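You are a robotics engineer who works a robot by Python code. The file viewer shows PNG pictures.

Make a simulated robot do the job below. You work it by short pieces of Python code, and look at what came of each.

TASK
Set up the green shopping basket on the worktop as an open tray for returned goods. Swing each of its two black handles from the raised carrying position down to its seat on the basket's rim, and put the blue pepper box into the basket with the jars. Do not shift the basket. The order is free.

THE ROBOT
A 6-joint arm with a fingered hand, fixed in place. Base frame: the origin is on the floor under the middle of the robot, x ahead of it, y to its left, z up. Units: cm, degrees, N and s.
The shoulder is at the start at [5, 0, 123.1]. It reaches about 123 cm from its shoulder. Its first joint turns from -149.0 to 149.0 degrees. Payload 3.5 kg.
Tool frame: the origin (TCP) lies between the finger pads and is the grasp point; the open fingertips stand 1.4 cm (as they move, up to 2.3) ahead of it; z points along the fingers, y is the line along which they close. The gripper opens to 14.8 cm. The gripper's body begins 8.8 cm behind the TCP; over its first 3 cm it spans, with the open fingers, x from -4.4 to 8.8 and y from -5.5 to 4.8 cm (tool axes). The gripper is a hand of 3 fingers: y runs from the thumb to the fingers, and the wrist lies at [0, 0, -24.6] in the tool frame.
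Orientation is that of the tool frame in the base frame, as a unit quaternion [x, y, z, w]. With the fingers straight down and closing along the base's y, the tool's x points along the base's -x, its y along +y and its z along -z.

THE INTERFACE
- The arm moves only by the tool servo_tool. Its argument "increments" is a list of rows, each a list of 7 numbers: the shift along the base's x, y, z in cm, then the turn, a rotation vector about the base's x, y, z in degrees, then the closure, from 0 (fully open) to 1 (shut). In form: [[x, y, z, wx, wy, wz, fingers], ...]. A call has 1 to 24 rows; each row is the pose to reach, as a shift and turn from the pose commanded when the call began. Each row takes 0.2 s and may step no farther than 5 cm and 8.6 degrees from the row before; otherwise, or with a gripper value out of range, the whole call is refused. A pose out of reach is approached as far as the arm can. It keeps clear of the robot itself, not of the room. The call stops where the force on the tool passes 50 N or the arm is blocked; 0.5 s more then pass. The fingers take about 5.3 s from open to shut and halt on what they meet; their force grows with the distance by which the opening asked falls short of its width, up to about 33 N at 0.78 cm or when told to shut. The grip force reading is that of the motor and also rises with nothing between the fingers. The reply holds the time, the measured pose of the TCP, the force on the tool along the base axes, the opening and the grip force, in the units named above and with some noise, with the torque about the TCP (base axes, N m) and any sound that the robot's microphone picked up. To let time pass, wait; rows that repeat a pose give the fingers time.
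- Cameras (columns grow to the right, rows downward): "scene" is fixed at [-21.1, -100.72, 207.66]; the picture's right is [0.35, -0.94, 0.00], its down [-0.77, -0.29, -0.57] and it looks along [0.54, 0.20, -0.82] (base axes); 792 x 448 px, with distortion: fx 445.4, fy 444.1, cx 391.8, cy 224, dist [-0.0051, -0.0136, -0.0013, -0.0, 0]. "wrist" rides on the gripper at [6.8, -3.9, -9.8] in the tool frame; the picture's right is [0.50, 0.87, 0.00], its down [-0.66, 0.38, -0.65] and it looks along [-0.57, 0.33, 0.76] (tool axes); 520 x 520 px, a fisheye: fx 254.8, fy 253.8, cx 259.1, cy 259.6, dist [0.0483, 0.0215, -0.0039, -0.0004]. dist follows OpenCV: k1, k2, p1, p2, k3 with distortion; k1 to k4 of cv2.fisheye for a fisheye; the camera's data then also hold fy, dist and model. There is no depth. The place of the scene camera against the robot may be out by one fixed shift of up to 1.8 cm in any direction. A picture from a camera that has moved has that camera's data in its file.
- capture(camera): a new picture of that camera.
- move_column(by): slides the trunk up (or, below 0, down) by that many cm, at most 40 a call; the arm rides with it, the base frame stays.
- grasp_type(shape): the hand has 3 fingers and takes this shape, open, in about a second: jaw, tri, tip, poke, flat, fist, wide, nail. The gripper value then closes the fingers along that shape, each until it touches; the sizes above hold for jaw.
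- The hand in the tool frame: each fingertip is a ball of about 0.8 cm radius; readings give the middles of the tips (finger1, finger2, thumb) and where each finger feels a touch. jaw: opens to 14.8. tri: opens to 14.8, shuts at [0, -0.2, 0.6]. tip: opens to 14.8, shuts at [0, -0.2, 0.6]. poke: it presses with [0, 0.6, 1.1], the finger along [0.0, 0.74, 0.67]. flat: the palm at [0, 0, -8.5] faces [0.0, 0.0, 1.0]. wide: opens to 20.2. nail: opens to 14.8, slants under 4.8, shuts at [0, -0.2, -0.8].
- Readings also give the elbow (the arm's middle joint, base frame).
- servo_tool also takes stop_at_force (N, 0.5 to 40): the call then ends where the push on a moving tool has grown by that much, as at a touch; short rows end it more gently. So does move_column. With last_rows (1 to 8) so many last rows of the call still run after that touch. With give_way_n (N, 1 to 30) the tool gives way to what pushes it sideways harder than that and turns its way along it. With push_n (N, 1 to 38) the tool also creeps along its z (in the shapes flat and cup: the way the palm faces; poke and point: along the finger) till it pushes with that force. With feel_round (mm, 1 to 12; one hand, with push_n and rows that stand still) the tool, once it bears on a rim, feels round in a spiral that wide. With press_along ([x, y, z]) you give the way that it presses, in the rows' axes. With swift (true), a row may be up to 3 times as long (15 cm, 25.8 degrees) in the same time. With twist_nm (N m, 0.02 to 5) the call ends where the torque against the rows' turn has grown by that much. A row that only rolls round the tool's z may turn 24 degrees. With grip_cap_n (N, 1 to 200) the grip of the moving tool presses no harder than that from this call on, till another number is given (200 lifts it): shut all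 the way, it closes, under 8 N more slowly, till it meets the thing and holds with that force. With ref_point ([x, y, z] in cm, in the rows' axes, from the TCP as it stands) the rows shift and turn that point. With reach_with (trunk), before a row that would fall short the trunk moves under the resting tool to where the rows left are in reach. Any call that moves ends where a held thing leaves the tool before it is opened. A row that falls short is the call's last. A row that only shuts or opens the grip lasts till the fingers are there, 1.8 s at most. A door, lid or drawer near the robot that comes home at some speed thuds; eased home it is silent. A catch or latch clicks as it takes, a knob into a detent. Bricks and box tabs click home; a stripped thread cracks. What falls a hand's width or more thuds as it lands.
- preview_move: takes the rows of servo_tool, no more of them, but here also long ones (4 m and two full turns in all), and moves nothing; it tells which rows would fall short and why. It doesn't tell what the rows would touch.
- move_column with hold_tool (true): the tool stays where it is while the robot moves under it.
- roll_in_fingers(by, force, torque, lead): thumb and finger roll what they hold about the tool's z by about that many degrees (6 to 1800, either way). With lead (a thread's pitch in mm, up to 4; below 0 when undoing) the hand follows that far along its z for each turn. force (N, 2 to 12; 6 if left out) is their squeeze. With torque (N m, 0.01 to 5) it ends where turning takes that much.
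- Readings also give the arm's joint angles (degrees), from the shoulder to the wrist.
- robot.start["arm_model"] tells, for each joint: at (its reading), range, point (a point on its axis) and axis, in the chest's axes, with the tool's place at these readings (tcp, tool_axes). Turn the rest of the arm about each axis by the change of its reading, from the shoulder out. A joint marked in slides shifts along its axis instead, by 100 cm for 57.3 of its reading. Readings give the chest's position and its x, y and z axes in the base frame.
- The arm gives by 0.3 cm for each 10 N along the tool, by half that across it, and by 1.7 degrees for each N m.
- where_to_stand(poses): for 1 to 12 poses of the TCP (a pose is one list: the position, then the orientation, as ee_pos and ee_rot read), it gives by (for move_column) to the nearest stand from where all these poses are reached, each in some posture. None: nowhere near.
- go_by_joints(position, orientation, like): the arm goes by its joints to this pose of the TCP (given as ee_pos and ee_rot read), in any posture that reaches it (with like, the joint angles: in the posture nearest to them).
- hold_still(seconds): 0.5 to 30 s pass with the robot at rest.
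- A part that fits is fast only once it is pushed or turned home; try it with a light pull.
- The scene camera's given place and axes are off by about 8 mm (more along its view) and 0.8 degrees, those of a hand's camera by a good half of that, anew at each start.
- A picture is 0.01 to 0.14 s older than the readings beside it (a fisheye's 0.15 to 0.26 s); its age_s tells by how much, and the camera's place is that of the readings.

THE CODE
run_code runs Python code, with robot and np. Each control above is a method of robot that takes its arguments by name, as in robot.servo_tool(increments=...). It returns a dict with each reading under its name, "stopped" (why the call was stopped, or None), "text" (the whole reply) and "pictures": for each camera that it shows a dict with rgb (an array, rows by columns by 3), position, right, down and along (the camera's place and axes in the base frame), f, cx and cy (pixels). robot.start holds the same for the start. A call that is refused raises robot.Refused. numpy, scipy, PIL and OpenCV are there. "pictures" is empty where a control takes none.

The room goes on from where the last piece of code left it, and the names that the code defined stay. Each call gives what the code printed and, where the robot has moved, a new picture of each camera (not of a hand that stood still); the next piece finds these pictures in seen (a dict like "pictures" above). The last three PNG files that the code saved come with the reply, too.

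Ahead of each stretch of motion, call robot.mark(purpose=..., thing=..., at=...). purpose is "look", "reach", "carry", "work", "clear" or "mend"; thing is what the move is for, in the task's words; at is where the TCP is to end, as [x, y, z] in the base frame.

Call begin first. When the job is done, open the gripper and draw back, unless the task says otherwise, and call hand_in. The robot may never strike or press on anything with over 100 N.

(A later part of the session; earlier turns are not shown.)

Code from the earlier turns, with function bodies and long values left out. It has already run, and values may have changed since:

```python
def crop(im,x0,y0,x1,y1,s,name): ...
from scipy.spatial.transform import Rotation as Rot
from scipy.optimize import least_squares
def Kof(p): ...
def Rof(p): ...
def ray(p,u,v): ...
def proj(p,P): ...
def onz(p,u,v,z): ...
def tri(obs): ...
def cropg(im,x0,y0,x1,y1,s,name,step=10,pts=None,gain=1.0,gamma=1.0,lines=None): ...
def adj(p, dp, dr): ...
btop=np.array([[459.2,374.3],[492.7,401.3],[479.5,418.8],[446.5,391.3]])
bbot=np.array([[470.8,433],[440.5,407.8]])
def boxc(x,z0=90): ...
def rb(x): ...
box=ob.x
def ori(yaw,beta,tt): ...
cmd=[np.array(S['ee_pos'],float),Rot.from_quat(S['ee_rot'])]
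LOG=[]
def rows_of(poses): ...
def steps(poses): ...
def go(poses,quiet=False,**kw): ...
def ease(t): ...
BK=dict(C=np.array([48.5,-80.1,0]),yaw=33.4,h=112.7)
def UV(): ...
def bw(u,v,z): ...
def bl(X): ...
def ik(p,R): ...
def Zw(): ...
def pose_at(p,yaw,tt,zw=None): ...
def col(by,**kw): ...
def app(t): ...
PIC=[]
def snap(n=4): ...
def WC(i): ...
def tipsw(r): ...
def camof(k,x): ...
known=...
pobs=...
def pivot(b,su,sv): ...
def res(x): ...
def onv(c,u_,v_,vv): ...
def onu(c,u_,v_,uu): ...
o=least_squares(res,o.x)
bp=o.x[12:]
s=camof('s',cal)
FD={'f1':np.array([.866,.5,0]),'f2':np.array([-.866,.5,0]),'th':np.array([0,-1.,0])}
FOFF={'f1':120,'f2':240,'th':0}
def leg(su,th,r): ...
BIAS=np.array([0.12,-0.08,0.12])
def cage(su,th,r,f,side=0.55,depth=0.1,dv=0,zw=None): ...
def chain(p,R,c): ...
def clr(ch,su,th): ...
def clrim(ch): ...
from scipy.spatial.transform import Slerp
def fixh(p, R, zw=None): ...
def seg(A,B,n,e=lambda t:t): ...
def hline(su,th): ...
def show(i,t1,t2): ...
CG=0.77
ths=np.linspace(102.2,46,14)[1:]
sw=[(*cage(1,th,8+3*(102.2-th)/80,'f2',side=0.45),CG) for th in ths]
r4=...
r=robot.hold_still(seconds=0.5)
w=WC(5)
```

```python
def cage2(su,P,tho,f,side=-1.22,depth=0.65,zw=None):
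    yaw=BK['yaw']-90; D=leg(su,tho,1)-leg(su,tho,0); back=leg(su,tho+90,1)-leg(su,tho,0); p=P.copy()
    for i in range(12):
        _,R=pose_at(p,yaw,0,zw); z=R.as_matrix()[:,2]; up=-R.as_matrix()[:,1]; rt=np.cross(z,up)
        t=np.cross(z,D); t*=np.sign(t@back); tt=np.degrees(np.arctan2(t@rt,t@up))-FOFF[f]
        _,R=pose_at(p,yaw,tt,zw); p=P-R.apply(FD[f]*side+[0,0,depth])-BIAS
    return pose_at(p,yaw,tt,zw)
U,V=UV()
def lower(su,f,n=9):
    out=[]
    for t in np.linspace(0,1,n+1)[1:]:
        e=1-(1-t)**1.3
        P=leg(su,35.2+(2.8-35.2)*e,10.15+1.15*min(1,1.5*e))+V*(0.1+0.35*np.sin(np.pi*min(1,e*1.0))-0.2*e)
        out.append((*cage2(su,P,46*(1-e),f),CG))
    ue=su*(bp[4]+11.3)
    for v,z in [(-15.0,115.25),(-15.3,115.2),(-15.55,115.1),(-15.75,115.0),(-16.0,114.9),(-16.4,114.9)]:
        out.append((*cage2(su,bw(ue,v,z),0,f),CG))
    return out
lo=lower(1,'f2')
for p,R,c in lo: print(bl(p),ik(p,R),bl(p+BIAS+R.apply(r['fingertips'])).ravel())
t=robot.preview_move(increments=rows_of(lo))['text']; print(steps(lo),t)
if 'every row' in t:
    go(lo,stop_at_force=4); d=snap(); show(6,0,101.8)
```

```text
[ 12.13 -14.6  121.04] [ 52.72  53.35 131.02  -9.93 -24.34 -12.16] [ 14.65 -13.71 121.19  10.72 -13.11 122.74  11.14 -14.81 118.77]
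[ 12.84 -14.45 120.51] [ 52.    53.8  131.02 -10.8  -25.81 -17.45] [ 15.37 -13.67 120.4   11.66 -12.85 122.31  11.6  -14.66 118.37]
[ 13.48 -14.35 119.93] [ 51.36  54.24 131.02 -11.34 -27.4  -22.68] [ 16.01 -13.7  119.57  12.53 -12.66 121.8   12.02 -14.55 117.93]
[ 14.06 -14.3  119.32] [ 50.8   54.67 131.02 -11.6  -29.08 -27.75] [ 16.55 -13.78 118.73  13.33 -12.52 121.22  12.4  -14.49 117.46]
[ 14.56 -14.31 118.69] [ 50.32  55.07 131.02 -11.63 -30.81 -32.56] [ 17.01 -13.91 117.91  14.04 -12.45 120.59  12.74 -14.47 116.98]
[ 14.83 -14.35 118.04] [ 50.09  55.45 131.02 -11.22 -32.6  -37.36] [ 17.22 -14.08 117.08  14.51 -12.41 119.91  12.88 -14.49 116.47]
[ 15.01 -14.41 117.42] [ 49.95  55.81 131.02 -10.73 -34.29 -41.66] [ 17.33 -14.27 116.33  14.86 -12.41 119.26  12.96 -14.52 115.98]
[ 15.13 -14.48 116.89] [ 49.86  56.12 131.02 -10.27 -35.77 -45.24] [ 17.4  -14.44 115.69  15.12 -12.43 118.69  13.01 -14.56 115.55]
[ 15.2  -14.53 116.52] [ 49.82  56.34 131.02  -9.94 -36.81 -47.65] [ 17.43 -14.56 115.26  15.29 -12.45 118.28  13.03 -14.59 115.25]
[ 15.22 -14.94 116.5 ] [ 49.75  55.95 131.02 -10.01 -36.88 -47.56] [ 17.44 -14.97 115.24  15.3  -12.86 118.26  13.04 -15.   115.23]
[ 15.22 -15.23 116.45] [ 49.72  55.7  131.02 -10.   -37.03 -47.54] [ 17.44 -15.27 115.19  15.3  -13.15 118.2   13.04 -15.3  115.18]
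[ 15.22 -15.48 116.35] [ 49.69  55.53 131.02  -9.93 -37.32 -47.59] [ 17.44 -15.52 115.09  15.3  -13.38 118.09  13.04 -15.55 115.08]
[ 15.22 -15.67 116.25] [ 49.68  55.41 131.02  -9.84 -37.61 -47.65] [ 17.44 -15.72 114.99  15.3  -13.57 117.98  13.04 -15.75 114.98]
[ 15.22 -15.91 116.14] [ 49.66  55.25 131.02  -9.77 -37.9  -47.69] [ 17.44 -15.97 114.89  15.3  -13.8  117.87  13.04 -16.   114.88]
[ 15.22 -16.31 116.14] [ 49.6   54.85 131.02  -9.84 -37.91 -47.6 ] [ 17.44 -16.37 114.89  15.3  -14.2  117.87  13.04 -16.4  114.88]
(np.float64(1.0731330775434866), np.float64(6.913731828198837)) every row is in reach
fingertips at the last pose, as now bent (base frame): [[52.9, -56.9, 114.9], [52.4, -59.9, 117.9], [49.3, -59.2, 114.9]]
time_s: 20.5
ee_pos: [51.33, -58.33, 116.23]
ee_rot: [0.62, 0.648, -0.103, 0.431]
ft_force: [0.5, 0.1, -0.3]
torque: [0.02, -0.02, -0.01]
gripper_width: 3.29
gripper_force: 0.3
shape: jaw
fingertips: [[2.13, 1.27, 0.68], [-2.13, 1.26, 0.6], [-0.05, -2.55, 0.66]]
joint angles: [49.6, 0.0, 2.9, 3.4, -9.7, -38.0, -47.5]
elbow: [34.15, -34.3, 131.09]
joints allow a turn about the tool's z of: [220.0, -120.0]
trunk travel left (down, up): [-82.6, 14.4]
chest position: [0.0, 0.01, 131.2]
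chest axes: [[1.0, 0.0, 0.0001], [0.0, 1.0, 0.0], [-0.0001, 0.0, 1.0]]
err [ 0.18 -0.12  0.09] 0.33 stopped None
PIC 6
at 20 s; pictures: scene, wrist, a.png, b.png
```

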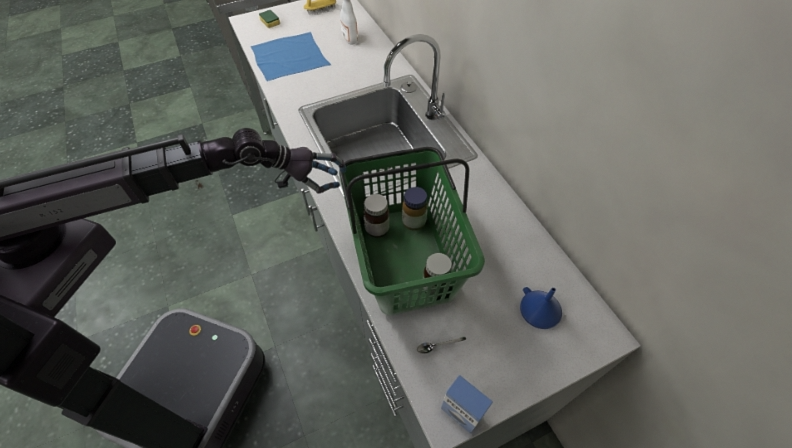

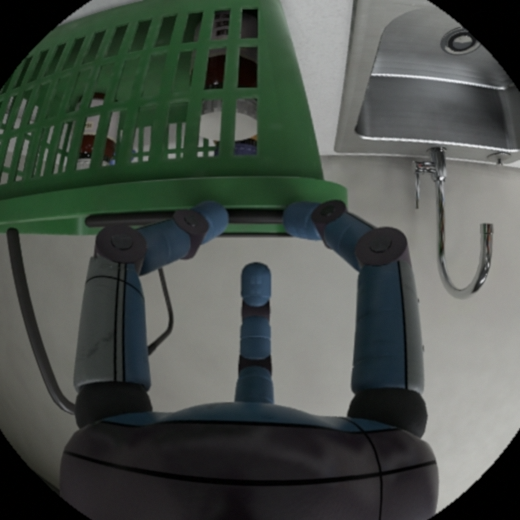

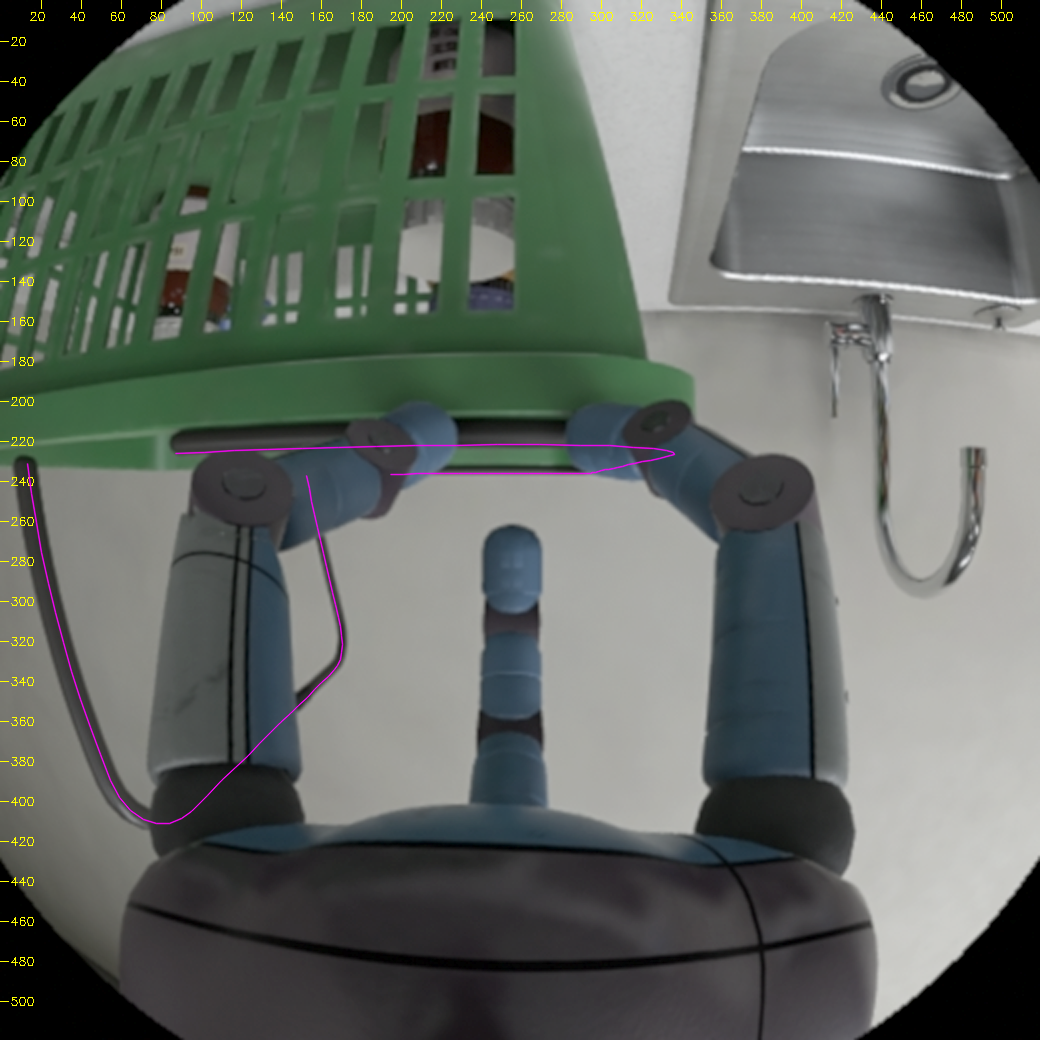

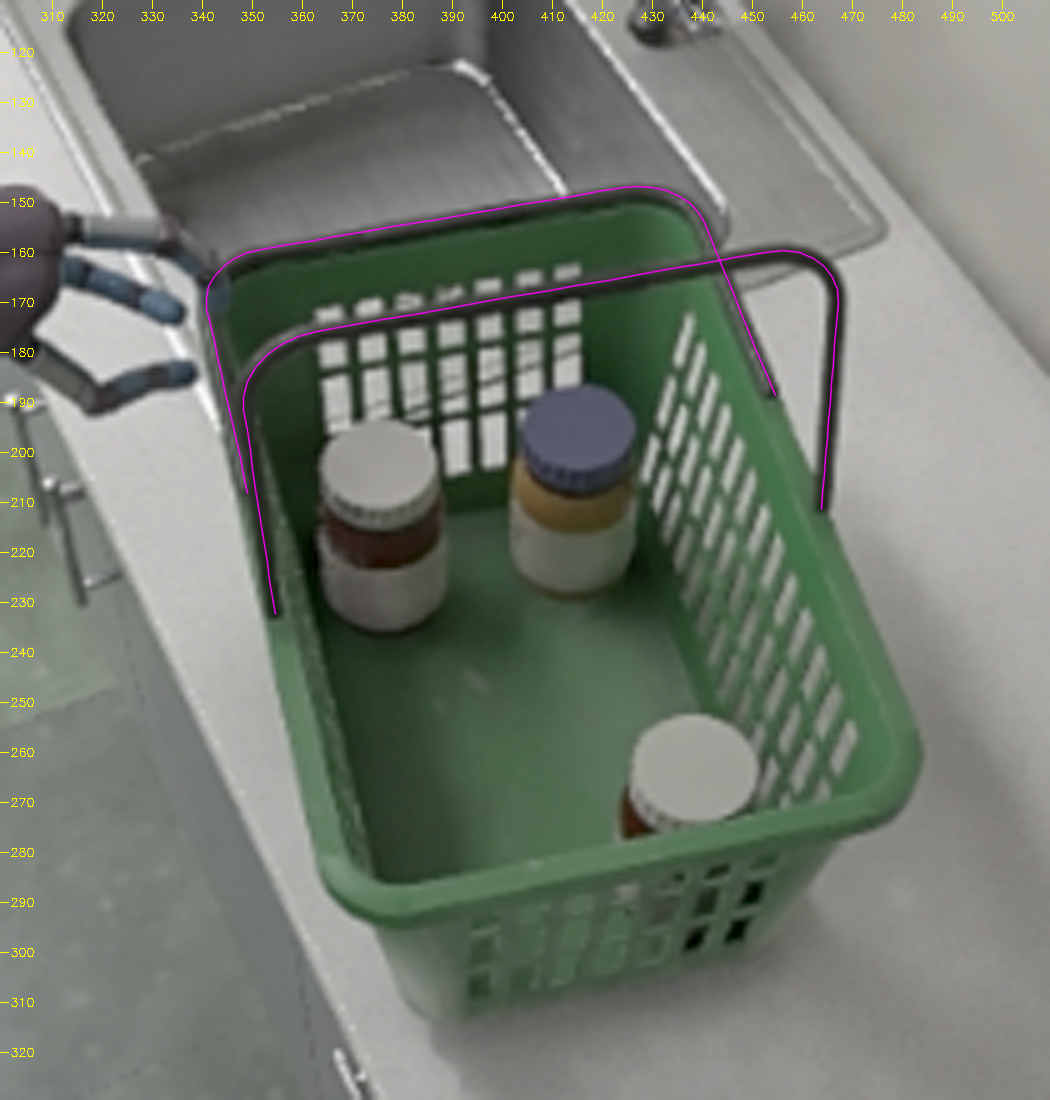

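```python
pobs+=[(3,1,1,274.5,114.2),(3,-1,1,284,161.5),(3,-1,-1,188,300.7),(5,1,1,248.5,176.4),(5,1,-1,113,223.5),(5,-1,-1,81,282),(6,1,-1,89,221),(6,-1,-1,12,232)]
known+=[(5,tipsw(PIC[5]['r']),[[301,219.5],[255.5,276],[210,219.5]],2.0),('s',tipsw(PIC[6]['r'])[[0,2]],[[334.3,171.8],[336,184]],0.6)]
o=least_squares(res,o.x); print(o.x); print(np.abs(o.fun).max(),o.fun.std())
old=(bp.copy(),dict(BK)); tipw_old=bw(0,-15.0,115.25)
cal=o.x[:12]; bp=o.x[12:]; s=camof('s',cal)
BK.update(C=np.array([bp[0],bp[1],0]),yaw=bp[3],h=bp[2]); U,V=UV(); print(bl(tipw_old))
print('rim outer top edge',bl(onv(WC(6),256,204,-bp[5]-0.6)),bl(onv(WC(6),60,214.5,-bp[5]-0.6)),'leg',bl(onv(WC(6),256,215.5,-bp[5])),'scene outer',bl(onz(s,344,196,113)),bl(onz(s,361,270,113)))
def bez(P,t):
    P=[np.array(p,float) for p in P]
    while len(P)>1: P=[a+(b-a)*t for a,b in zip(P,P[1:])]
    return P[0]
pg,Rg=cage(-1,102,9.3,'f1')
ctrl=[cmd[0],bw(12,-21.5,119),pg-7*V,pg-5*V,pg]
sl=Slerp([0,1],Rot.concatenate([cmd[1],Rg]))
ap2=[(*fixh(bez(ctrl,t),sl(min(1,t/0.75))),0.73) for t in 1-(1-np.linspace(0,1,17)[1:])**1.15]
for p,R,c in ap2: ch=chain(p,R,c-0.03); print(bl(p),ik(p,R),clr(ch,-1,102),min(clr(ch,1,0).values()),min(clrim(ch).values()))
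print(steps(ap2),robot.preview_move(increments=rows_of(ap2))['text'])
```

```text
[  0.46  -1.23  -1.1    0.02   0.29   0.61   0.31   0.19  -0.25   0.19
  -0.33  -0.39  47.41 -80.52 114.53  33.08   4.06  14.65 103.08 101.17]
4.327844771176501 0.9113258715408146
[  0.08 -15.42 115.25]
rim outer top edge [ 15.41 -15.25 113.78] [  1.99 -15.25 113.85] leg [ 15.4  -14.65 114.36] scene outer [  9.72 -15.27 113.  ] [-14.28 -15.17 113.  ]
[ 14.05 -17.91 117.01] [ 50.82  52.83 131.02  -8.58 -35.22 -47.7 ] {'f1': 18.74, 'f2': 14.92, 'th': 13.68} 2.47 2.73
[ 12.32 -18.89 117.92] [ 52.67  51.08 131.02  -6.16 -32.43 -49.1 ] {'f1': 17.11, 'f2': 13.29, 'th': 12.41} 3.69 3.98
[ 10.33 -19.63 118.83] [ 54.94  49.68 131.02  -2.52 -29.77 -51.78] {'f1': 15.25, 'f2': 11.37, 'th': 10.97} 4.7 5.01
[  8.23 -20.15 119.71] [ 57.43  48.66 131.02   2.25 -27.43 -55.58] {'f1': 13.31, 'f2': 9.39, 'th': 9.51} 5.51 5.87
[  6.15 -20.46 120.53] [ 59.94  48.02 131.02   7.86 -25.54 -60.15] {'f1': 11.42, 'f2': 7.56, 'th': 7.97} 6.16 6.55
[  4.21 -20.58 121.25] [ 62.31  47.71 131.02  13.8  -24.16 -64.98] {'f1': 9.68, 'f2': 6.0, 'th': 6.64} 6.87 7.06
[  2.47 -20.53 121.88] [ 64.39  47.69 131.02  19.48 -23.23 -69.46] {'f1': 8.11, 'f2': 4.68, 'th': 5.58} 7.42 7.41
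[  0.98 -20.32 122.41] [ 66.12  47.9  131.02  24.4  -22.63 -73.12] {'f1': 6.75, 'f2': 3.6, 'th': 4.78} 7.74 7.62
[ -0.23 -19.97 122.83] [ 67.44  48.3  131.02  28.25 -22.24 -75.67] {'f1': 5.57, 'f2': 2.82, 'th': 4.19} 8.05 7.68
[ -1.17 -19.48 123.15] [ 68.36  48.83 131.02  30.93 -21.94 -77.02] {'f1': 4.54, 'f2': 2.25, 'th': 3.69} 8.32 7.63
[ -1.85 -18.88 123.37] [ 68.91  49.47 131.02  32.47 -21.66 -77.23] {'f1': 3.6, 'f2': 1.79, 'th': 3.2} 8.5 7.48
[ -2.3  -18.17 123.52] [ 69.23  50.2  131.02  33.61 -21.51 -78.11] {'f1': 2.74, 'f2': 1.34, 'th': 2.67} 8.54 7.29
[ -2.56 -17.38 123.6 ] [ 69.33  51.01 131.02  34.16 -21.4  -78.64] {'f1': 1.96, 'f2': 0.9, 'th': 2.08} 8.44 7.07
[ -2.68 -16.52 123.64] [ 69.26  51.86 131.02  34.16 -21.28 -78.63] {'f1': 1.29, 'f2': 0.57, 'th': 1.49} 8.27 6.78
[ -2.72 -15.63 123.65] [ 69.1   52.73 131.02  33.86 -21.17 -78.3 ] {'f1': 0.86, 'f2': 0.54, 'th': 0.98} 8.08 6.49
[ -2.72 -14.84 123.65] [ 68.92  53.51 131.02  33.49 -21.07 -77.9 ] {'f1': 0.78, 'f2': 0.83, 'th': 0.74} 7.96 6.3
(np.float64(2.3331250047734406), np.float64(3.030120296230231)) every row is in reach
fingertips at the last pose, as now bent (base frame): [[39.3, -68.7, 123.1], [37.2, -71.1, 125.9], [35.7, -70.5, 121.8]]
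at 20 s; pictures: scene, wrist
```

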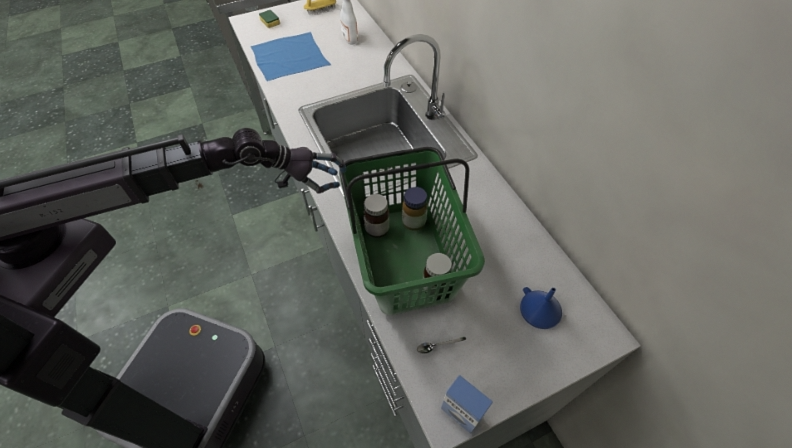

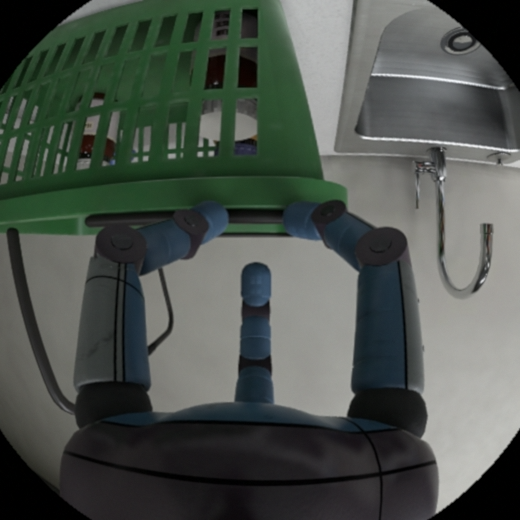

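```python
robot.mark(purpose='reach',thing='near black handle of the basket',at=[float(a) for a in pg])
go(ap2); d=snap(); show(7,0,101.5)
```

```text
time_s: 24.1
ee_pos: [37.12, -69.72, 123.66]
ee_rot: [0.635, 0.495, -0.05, 0.591]
ft_force: [0.6, -0.6, 0.0]
torque: [-0.03, -0.01, -0.01]
gripper_width: 3.82
gripper_force: 0.1
shape: jaw
fingertips: [[2.42, 1.37, 0.61], [-2.4, 1.47, 0.55], [-0.03, -2.78, 0.57]]
joint angles: [68.9, 0.0, 2.5, 3.0, 33.3, -20.9, -77.9]
elbow: [20.72, -40.52, 131.01]
joints allow a turn about the tool's z of: [250.0, -90.0]
trunk travel left (down, up): [-82.6, 14.4]
chest position: [0.03, -0.07, 130.96]
chest axes: [[1.0, 0.0, 0.0001], [0.0, 1.0, 0.0001], [-0.0001, -0.0001, 1.0]]
err [ 0.08 -0.15  0.01] 0.3 stopped None
PIC 7
at 24 s; pictures: scene, wrist, a.png, b.png
```

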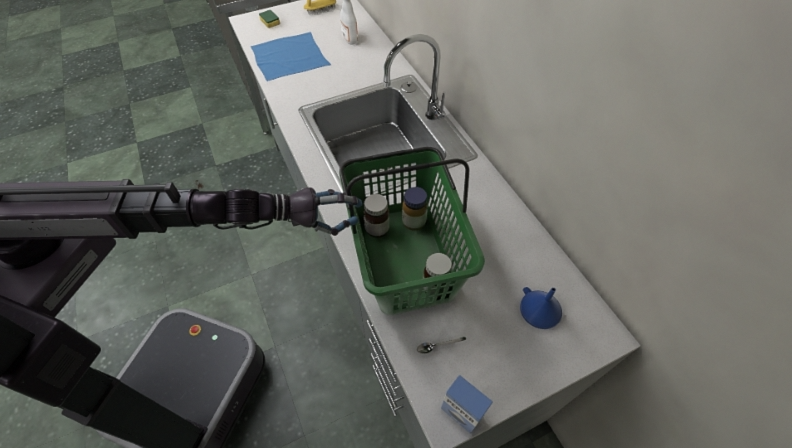

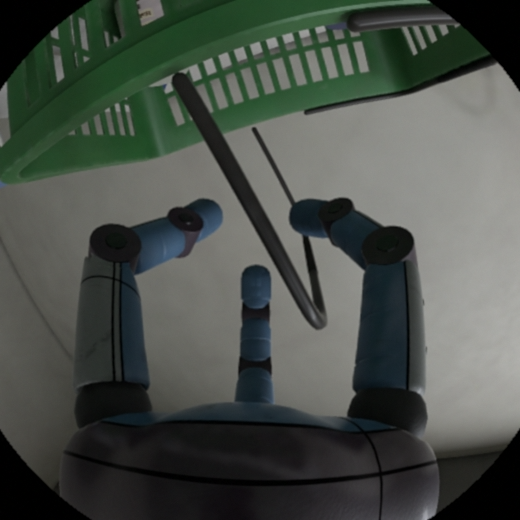

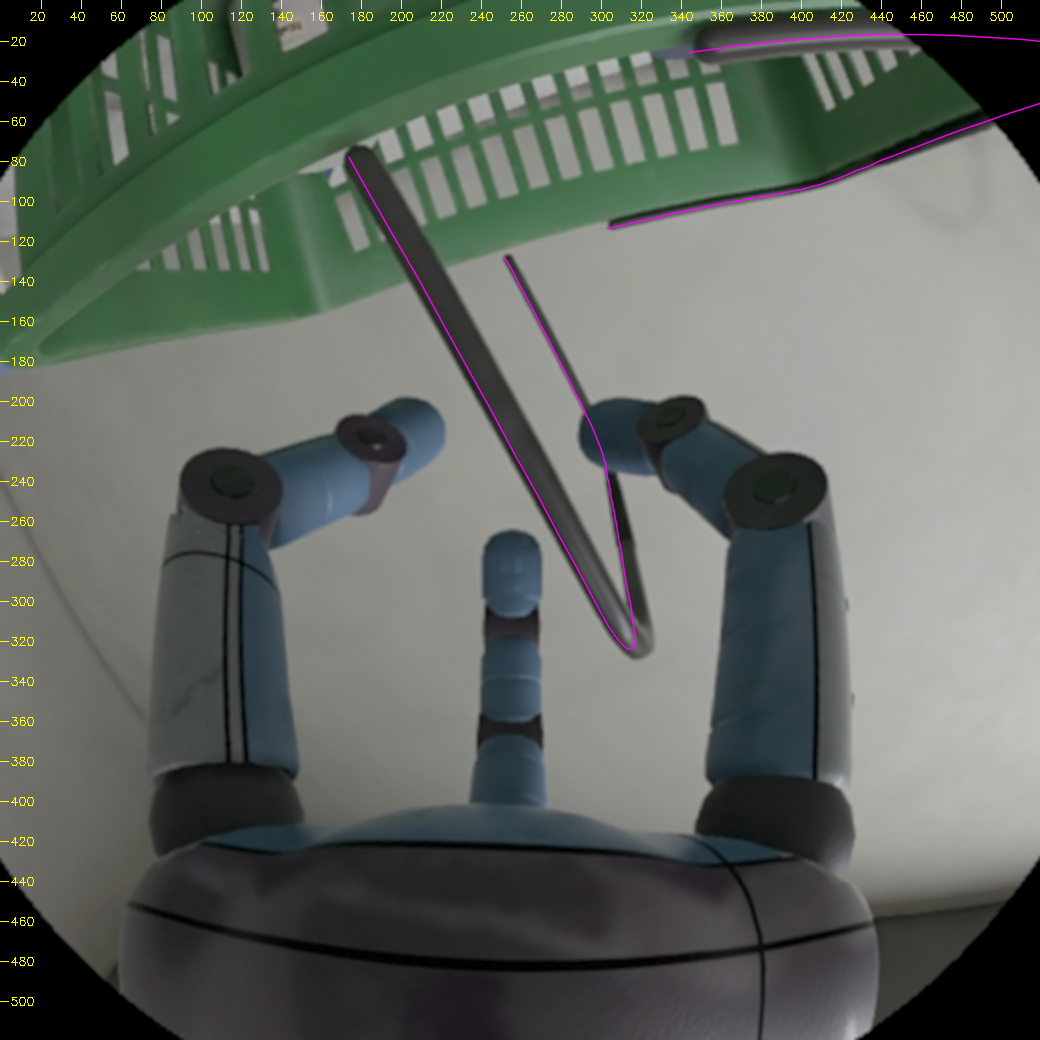

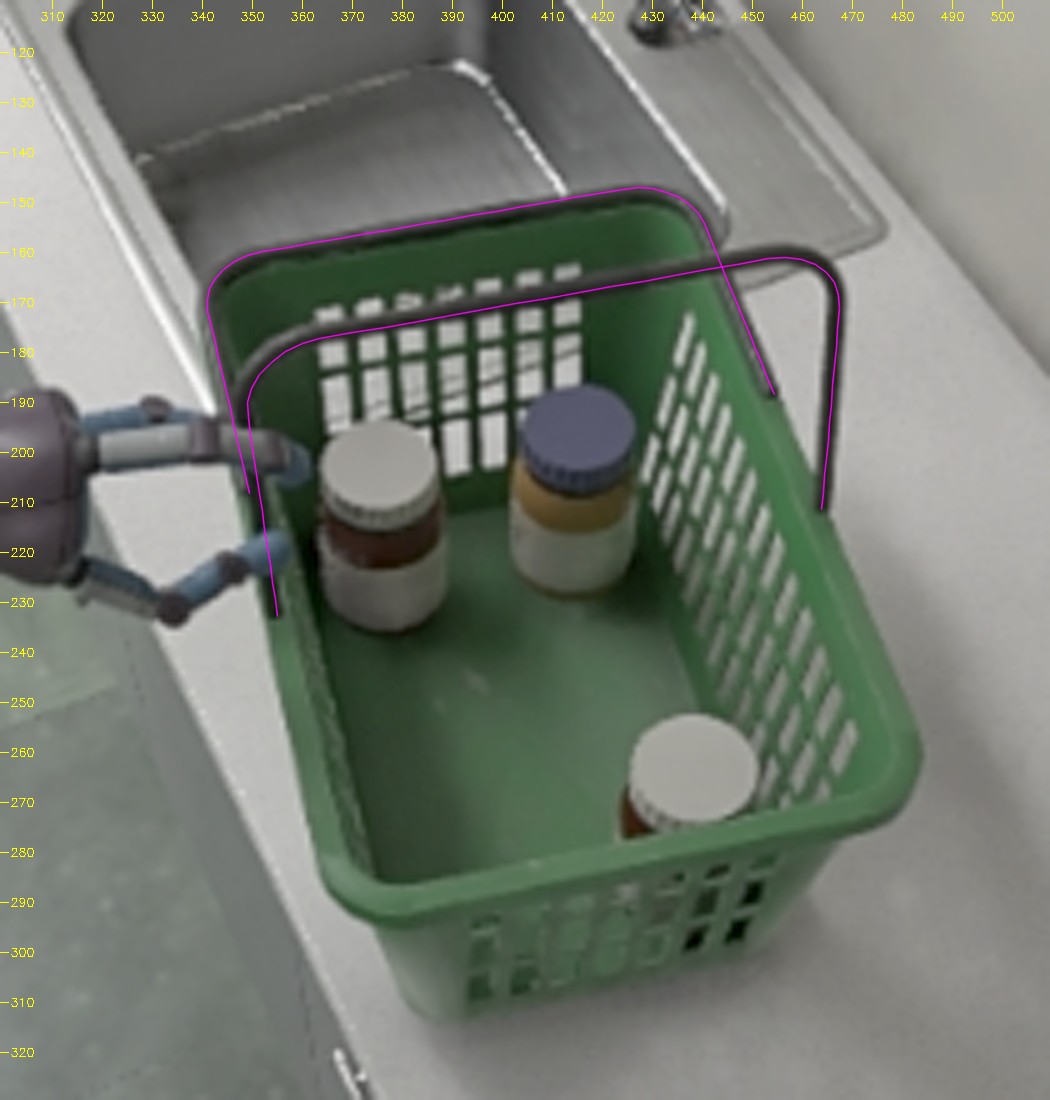

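```python
bp=old[0].copy(); BK.update(old[1]); U,V=UV()
ths=np.linspace(102,46,13)[1:]
sw=[(*cage(-1,th,9.2+0.9*(102-th)/56,'f1',side=0.45,dv=0.25),CG) for th in ths]
lo=lower(-1,'f1'); lo=[(*fixh(p+V*0.15,R),c) if i<9 else (p,R,c) for i,(p,R,c) in enumerate(lo)]
for p,R,c in (sw+lo)[::2]: print(bl(p),ik(p,R),bl(p+BIAS+R.apply(PIC[6]['r']['fingertips'])).ravel())
t=robot.preview_move(increments=rows_of((sw+lo)[3:]))['text']; print(steps(sw+lo),t)
if 'every row' in t:
    robot.mark(purpose='work',thing='near black handle of the basket',at=[float(a) for a in lo[-1][0]])
    r=go(sw+lo[:4],stop_at_force=6)
    tc=r.get('touch'); print(tc)
    if not r['stopped'] and tc and any(isinstance(a,(list,tuple,np.ndarray)) for a in tc[1:]):
        r=go(lo[4:],stop_at_force=4)
    d=snap(); show(len(PIC)-1,0,0)
```

```text
[ -3.29 -14.45 123.88] [ 69.35  53.48 131.02  34.78 -20.71 -74.25] [ -0.77 -13.75 123.52  -4.15 -13.07 126.03  -4.83 -14.26 121.91]
[ -4.81 -14.47 124.03] [ 70.95  53.76 131.02  38.72 -21.39 -68.65] [ -2.28 -13.65 124.08  -6.05 -13.16 126.    -5.99 -14.34 121.82]
[ -6.35 -14.49 123.93] [ 72.53  54.15 131.02  41.28 -22.59 -61.73] [ -3.88 -13.55 124.37  -7.93 -13.25 125.66  -7.14 -14.42 121.55]
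[ -7.88 -14.52 123.57] [ 74.05  54.66 131.02  42.36 -24.23 -53.41] [ -5.53 -13.45 124.38  -9.75 -13.34 124.99  -8.25 -14.52 121.09]
[ -9.35 -14.54 122.96] [ 75.46  55.27 131.02  42.09 -26.23 -43.76] [ -7.2  -13.33 124.11 -11.46 -13.45 124.02  -9.28 -14.62 120.45]
[-10.72 -14.57 122.11] [ 76.7   55.99 131.02  40.65 -28.55 -33.03] [ -8.83 -13.2  123.53 -13.   -13.58 122.78 -10.21 -14.73 119.65]
[-12.25 -14.45 121.04] [ 77.95  57.04 131.02  38.59 -31.3  -20.01] [-10.72 -12.88 122.72 -14.64 -13.63 121.22 -11.24 -14.67 118.73]
[-13.6  -14.2  119.93] [ 78.92  58.26 131.02  36.23 -34.01  -6.06] [-12.54 -12.43 121.77 -16.   -13.62 119.6  -12.1  -14.43 117.88]
[-14.67 -14.16 118.69] [ 79.63  59.32 131.02  33.36 -36.92   6.57] [-14.05 -12.23 120.56 -17.   -13.84 117.94 -12.81 -14.36 116.92]
[-15.12 -14.26 117.42] [ 79.78  60.13 131.02  30.04 -39.74  17.63] [-14.87 -12.19 119.22 -17.33 -14.19 116.37 -13.02 -14.42 115.91]
[-15.32 -14.38 116.52] [ 79.76  60.68 131.02  27.71 -41.81  24.83] [-15.3  -12.23 118.24 -17.42 -14.48 115.3  -13.08 -14.49 115.18]
[-15.33 -15.23 116.45] [ 80.07  59.94 131.02  27.83 -42.12  24.56] [-15.31 -13.08 118.16 -17.43 -15.34 115.23 -13.09 -15.35 115.11]
[-15.33 -15.67 116.25] [ 80.18  59.68 131.02  27.43 -42.65  24.79] [-15.31 -13.5  117.94 -17.43 -15.79 115.03 -13.09 -15.8  114.92]
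[-15.33 -16.31 116.14] [ 80.39  59.16 131.02  27.39 -42.99  24.69] [-15.31 -14.14 117.83 -17.43 -16.44 114.93 -13.09 -16.45 114.82]
(np.float64(1.0566963285319433), np.float64(6.908210574858563)) every row is in reach
fingertips at the last pose, as now bent (base frame): [[26.7, -76.6, 118.1], [23.3, -75.8, 114.8], [27.4, -73.2, 114.8]]
time_s: 29.8
ee_pos: [27.59, -75.91, 119.34]
ee_rot: [0.857, -0.061, 0.306, 0.411]
ft_force: [0.0, -0.1, 0.2]
torque: [0.0, 0.0, 0.02]
gripper_width: 3.54
gripper_force: 0.1
shape: jaw
fingertips: [[2.22, 1.24, 0.6], [-2.23, 1.17, 0.61], [-0.01, -2.57, 0.61]]
touch: [-, -, [0.73, -2.46, 0.13]]
joint angles: [79.2, 0.0, 4.0, 4.4, 34.6, -35.2, 0.6]
elbow: [13.95, -48.03, 130.86]
joints allow a turn about the tool's z of: [170.0, -170.0]
trunk travel left (down, up): [-82.6, 14.4]
chest position: [0.03, -0.08, 130.99]
chest axes: [[1.0, 0.0, 0.0001], [0.0, 1.0, 0.0001], [-0.0001, -0.0001, 1.0]]
err [-0.03  0.04  0.02] 0.23 stopped None
[None, None, [0.73, -2.46, 0.13]]
time_s: 32.8
ee_pos: [25.66, -74.67, 116.12]
ee_rot: [0.87, -0.213, 0.323, 0.307]
ft_force: [-0.3, 0.2, -1.2]
torque: [0.0, 0.0, 0.0]
gripper_width: 3.54
gripper_force: 0.1
shape: jaw
fingertips: [[2.22, 1.24, 0.6], [-2.23, 1.17, 0.61], [-0.01, -2.57, 0.61]]
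joint angles: [80.3, 0.0, 4.1, 4.5, 27.4, -42.9, 25.0]
elbow: [13.44, -48.44, 130.89]
joints allow a turn about the tool's z of: [140.0, -190.0]
trunk travel left (down, up): [-82.6, 14.4]
chest position: [0.04, -0.01, 131.02]
chest axes: [[1.0, 0.0, 0.0001], [0.0, 1.0, 0.0], [-0.0001, 0.0, 1.0]]
err [ 0.19  0.09 -0.02] 0.34 stopped None
PIC 8
at 33 s; pictures: scene, wrist, a.png, b.png
```

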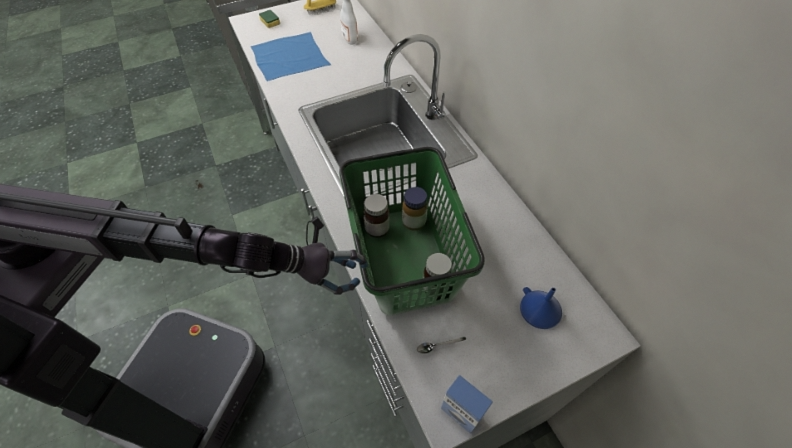

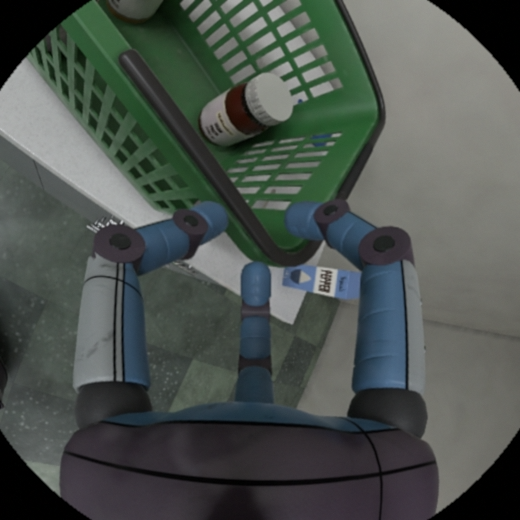

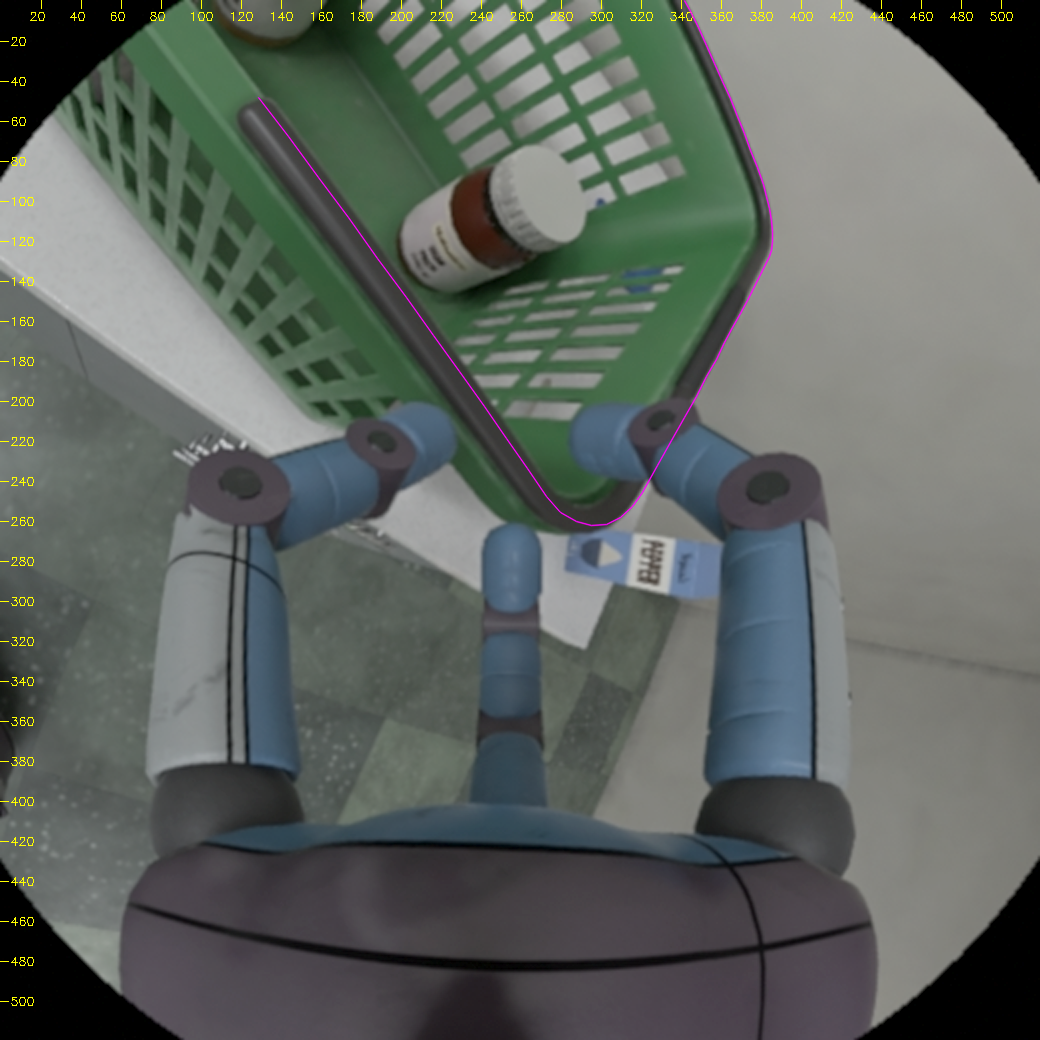

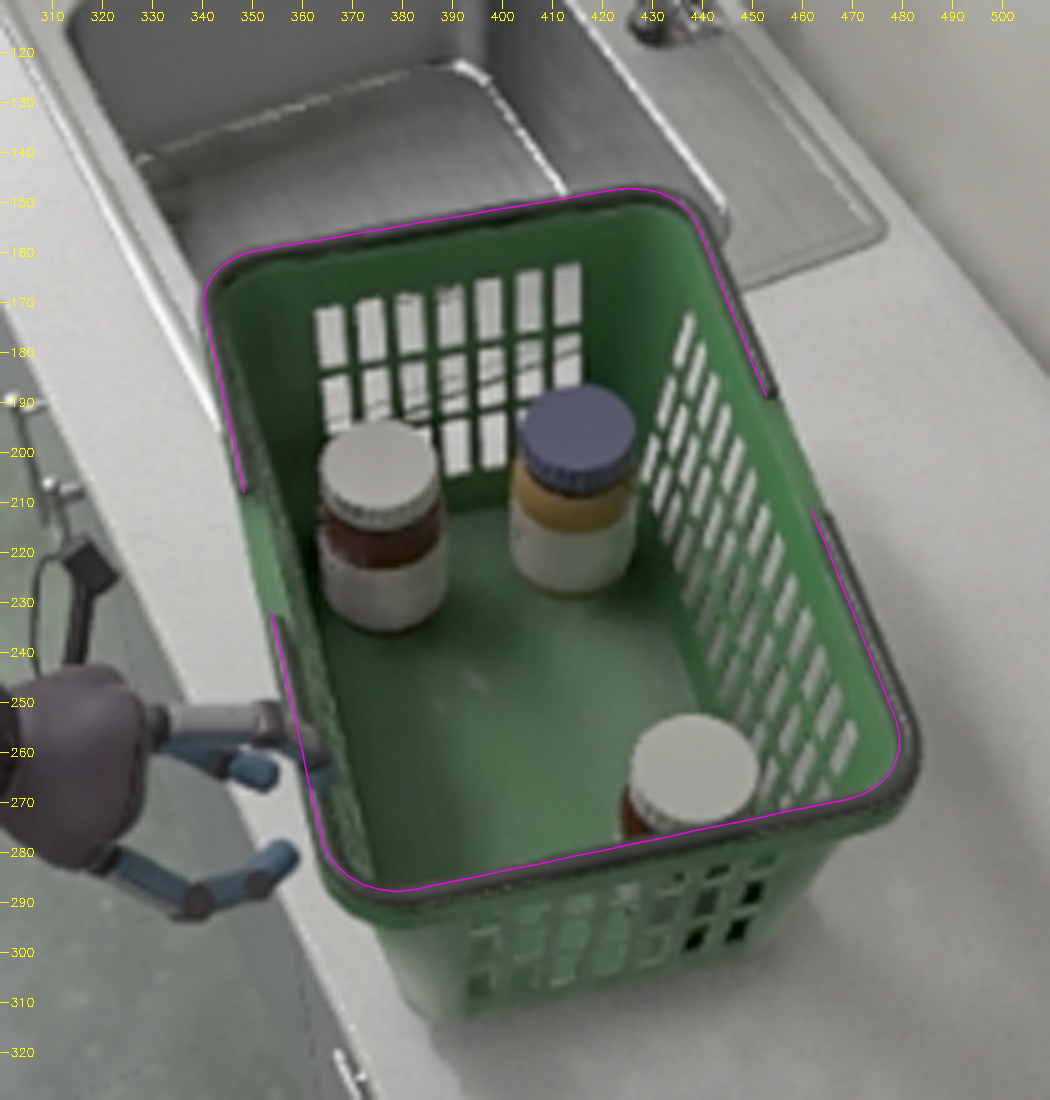

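```python
w=WC(8)
B,T=boxc(box)
cropg(w['rgb'],270,250,370,335,11,'a.png',gamma=0.8,step=5)
cropg(w['rgb'],100,0,320,220,5,'b.png',gamma=0.8)
```

```text
at 33 s; pictures: a.png, b.png
```

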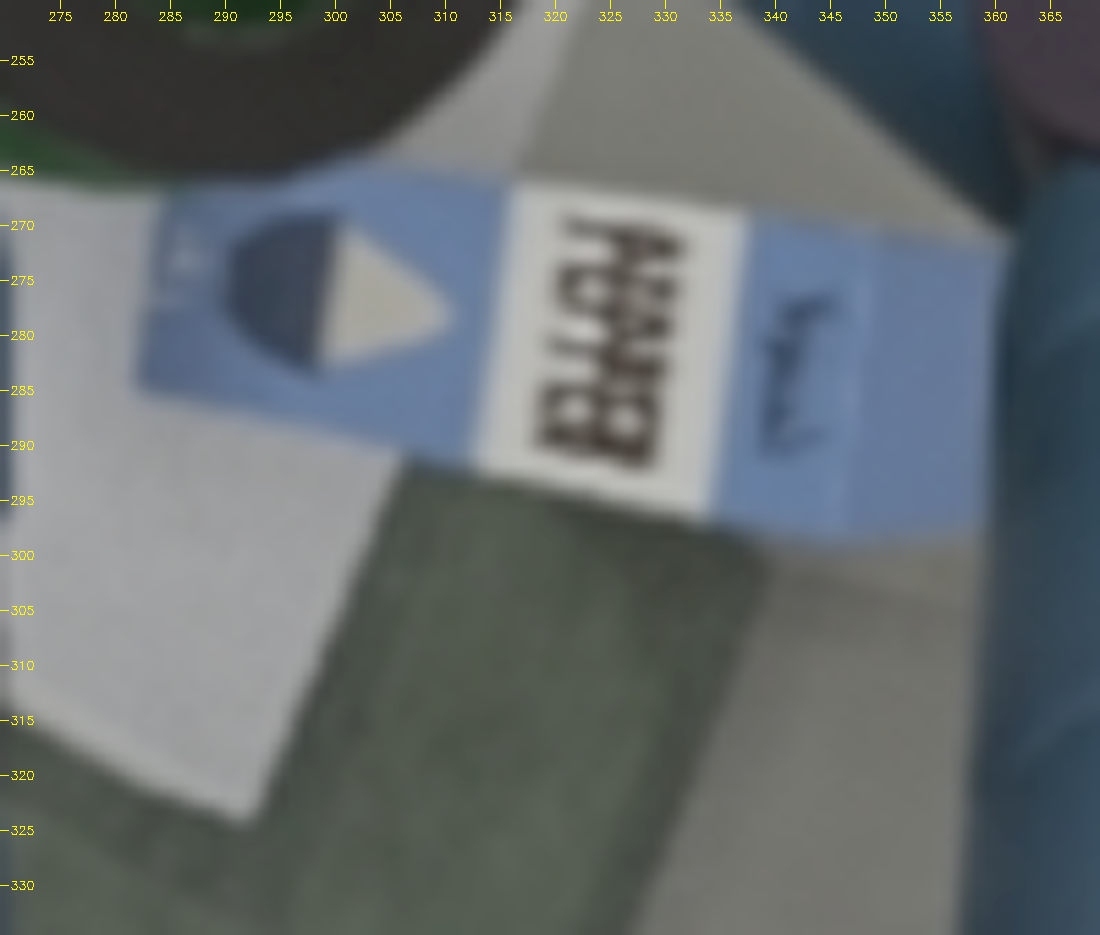

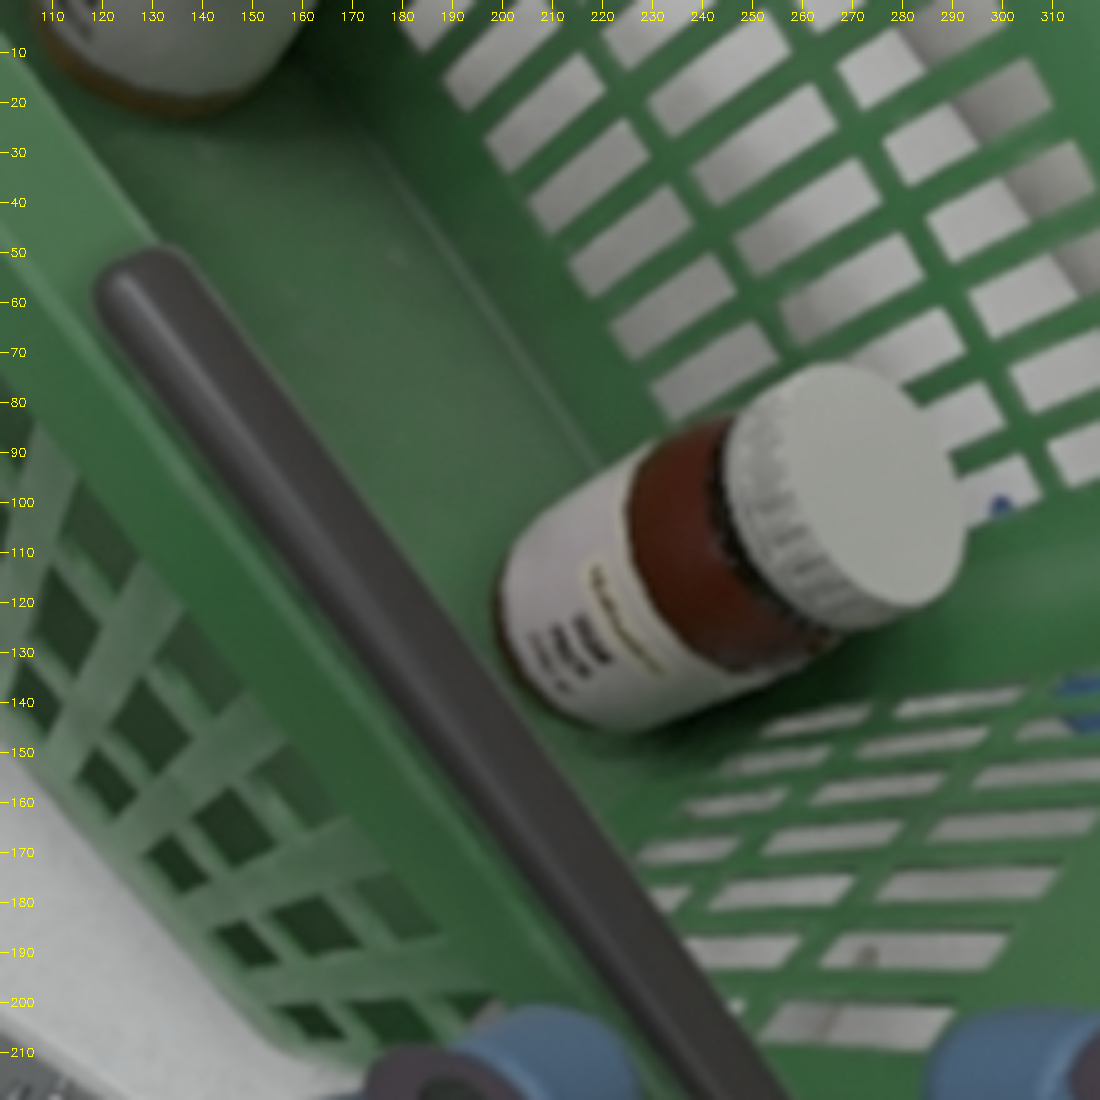

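```python
calA=np.array([0.41,-0.94,0.3,0.2,0.17,0.72,0.29,0.11,-0.39,-0.03,-0.31,-0.46]); calB=cal.copy()
bobs=[('s',4,*btop[0]),('s',5,*btop[1]),('s',6,*btop[2]),('s',7,*btop[3]),('s',2,*bbot[0]),('s',3,*bbot[1]),(2,3,202,328.3),(2,0,204.7,311.3),(8,3,281.7,285),(8,7,346,299.2),(8,4,349.3,270)]
for c in (calA,calB):
    def rb(x):
        C8=np.vstack(boxc(x[:6],x[6])); return np.concatenate([proj(camof(k,c),C8[i])[0]-[u,v] for k,i,u,v in bobs])
    ob=least_squares(rb,[*box[:6],90.5]); print(ob.x,np.abs(ob.fun).max())
    for f in [[('s',438.5,263),(8,274,96)],[('s',415.5,195),(2,187.5,79),(3,168.5,86)],[('s',375,202.5),(3,101,110)]]:
        X,e=tri([(camof(k,c),u,v) for k,u,v in f]); print(' jar',bl(X),e)
    print(' floor edge',bl(onz(camof(8,c),200,68,91)),bl(onz(camof('s',c),437,242,91)),bl(onz(camof(8,c),225,162,91)),'jar base',bl(onz(camof(8,c),203,135,91)),bl(onz(camof(8,c),135,23,91)))
    if c is calA: box=ob.x
cal=(calA+calB)/2; s=camof('s',cal)
```

```text
[   9.41 -107.9    68.95    8.99    4.99   15.04   90.63] 1.053715222332528
 jar [-11.68   6.25 104.2 ] [0.08, 0.08]
 jar [ 12.21   6.15 104.49] [0.07, 0.22, 0.22]
 jar [ 12.09  -6.07 104.8 ] [0.22, 0.22]
 floor edge [-2.07 10.48 91.  ] [ 2.74 11.13 91.  ] [-17.47   3.52  91.  ] jar base [-11.65   3.02  91.  ] [ 9.31  5.04 91.  ]
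[   9.18 -108.66   68.92    9.13    5.07   15.18   90.07] 0.8440103275472666
 jar [-11.78   6.76 103.84] [0.1, 0.1]
 jar [ 12.24   6.56 104.28] [0.06, 0.23, 0.24]
 jar [ 12.07  -5.83 104.61] [0.19, 0.19]
 floor edge [-2.06 10.58 91.  ] [ 2.43 11.56 91.  ] [-17.46   3.6   91.  ] jar base [-11.65   3.1   91.  ] [ 9.32  5.13 91.  ]
at 33 s; pictures: none, as the robot has not moved
```

```python
box=np.array([9.32,-108.2,69,9.05,5.0,15.1,90.4])
def graspT(box,depth=3.9,beta=63):
    Rg=ori(box[2]-180,beta,270); c=np.array([box[0],box[1],box[6]+box[5]-depth])
    return c-Rg.apply([0,-1.1,0.6]),Rg
pG,RG=graspT(box); print(pG,ik(pG,RG))
pA=pG+[0,0,Zw()-ik(pG,RG)[2]]
def drim(P):
    q=bl(P); a=np.abs(q[:,:2])-[21.0-3.9,14.4-3.9]; sd=np.linalg.norm(np.maximum(a,0),axis=1)+np.minimum(a.max(1),0)-3.9
    inset=np.clip(114-q[:,2],0,24)*0.14
    return np.hypot(np.maximum(np.abs(sd+inset)-0.8,0),np.maximum(q[:,2]-115,0))
def dbox(P):
    a=np.radians(box[2]); q=P-[box[0],box[1],box[6]+box[5]/2]; q=np.c_[q@[np.cos(a),np.sin(a),0],q@[np.sin(a),-np.cos(a),0],q[:,2]]
    return np.linalg.norm(np.maximum(np.abs(q)-box[3:6]/2,0),axis=1)
def chain(p,R,c):
    q=0.85+7.4*(1-c); out={}
    for k,d in FD.items():
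        J=np.array([d*q+[0,0,.6],d*(q+1.35-0.2*(q-2))+[0,0,-.75],d*(4.7+0.27*(q-2))+[0,0,-3.8],d*3.6+[0,0,-8.5]])
        out[k]=p+R.apply(np.vstack([np.linspace(a,b,12) for a,b in zip(J,J[1:])]))
    return out
av=np.array([np.cos(np.radians(69)),np.sin(np.radians(69)),0])
ctrl=[cmd[0],cmd[0]-8*V-4*U+[0,0,1.5],pA+12*av+[0,0,5],pA]
N=20; ap3=[]
for t in np.linspace(0,1,N+1)[1:]:
    e=0.5*t+0.5*ease(t); ap3.append((*pose_at(bez(ctrl,e),BK['yaw']-90+(-111-BK['yaw']+90)*ease(min(1,t/0.92)),240+30*ease(min(1,t/0.92))),CG+(0.2-CG)*np.clip((t-0.1)/0.8,0,1)))
for p,R,c in ap3:
    P=np.vstack(list(chain(p,R,c).values())); print(p,ik(p,R),round(drim(P).min()-.85,1),round(dbox(P).min()-.85,1))
print(steps(ap3),robot.preview_move(increments=rows_of(ap3))['text'])
```

```text
[   8.39 -107.55  102.13] [ 85.65  97.42 124.03 -12.31 -65.78 118.  ]
[ 24.82 -74.45 116.26] [ 80.86  58.6  131.02  27.69 -42.72  24.72] 1.1 31.5
[ 24.03 -74.25 116.37] [ 81.22  58.03 131.02  27.04 -42.02  26.5 ] 1.7 31.5
[ 23.13 -74.29 116.46] [ 81.48  57.62 131.02  25.42 -41.02  29.93] 2.1 31.1
[ 22.14 -74.65 116.49] [ 81.64  57.5  131.02  22.78 -39.89  34.94] 2.2 30.4
[ 21.09 -75.4  116.47] [ 81.7   57.79 131.02  19.11 -38.82  41.46] 1.9 29.4
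[ 20.01 -76.58 116.36] [ 81.7   58.59 131.02  14.5  -38.03  49.32] 1.3 28.1
[ 18.9  -78.2  116.18] [ 81.64  59.95 131.02   9.16 -37.73  58.2 ] 0.5 26.5
[ 17.8  -80.22 115.9 ] [ 81.58  61.89 131.02   3.48 -38.07  67.66] 0.1 24.5
[ 16.72 -82.59 115.53] [ 81.54  64.36 131.02  -2.05 -39.12  77.16] 0.0 21.9
[ 15.66 -85.25 115.07] [ 81.56  67.3  131.02  -7.02 -40.84  86.19] 1.1 19.2
[ 14.64 -88.09 114.54] [ 81.66  70.61 131.02 -11.11 -43.11  94.4 ] 2.8 16.4
[ 13.67 -91.   113.95] [ 81.85  74.18 131.02 -14.2  -45.78 101.58] 5.1 13.7
[ 12.76 -93.9  113.31] [ 82.13  77.85 131.02 -16.29 -48.67 107.63] 7.5 11.4
[ 11.91 -96.68 112.64] [ 82.5   81.51 131.02 -17.44 -51.64 112.53] 9.8 9.4
[ 11.12 -99.26 111.96] [ 82.94  85.01 131.02 -17.79 -54.55 116.25] 12.0 6.9
[  10.41 -101.57  111.29] [ 83.46  88.25 131.02 -17.44 -57.31 118.79] 13.9 5.3
[   9.78 -103.57  110.66] [ 84.01  91.15 131.02 -16.54 -59.84 120.09] 15.7 4.1
[   9.23 -105.23  110.07] [ 84.6   93.66 131.02 -15.2  -62.08 120.08] 17.3 2.8
[   8.76 -106.55  109.55] [ 85.18  95.73 131.02 -13.63 -64.03 118.98] 18.6 1.8
[   8.39 -107.55  109.13] [ 85.65  97.42 131.02 -12.31 -65.78 118.  ] 19.6 1.3
(np.float64(3.1325545353716433), np.float64(6.379360522900741)) every row is in reach
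fingertips at the last pose, as now bent (base frame): [[6.5, -109.2, 109.7], [8.0, -105.6, 107.7], [10.7, -108.7, 108.7]]
at 33 s; pictures: scene, wrist
```

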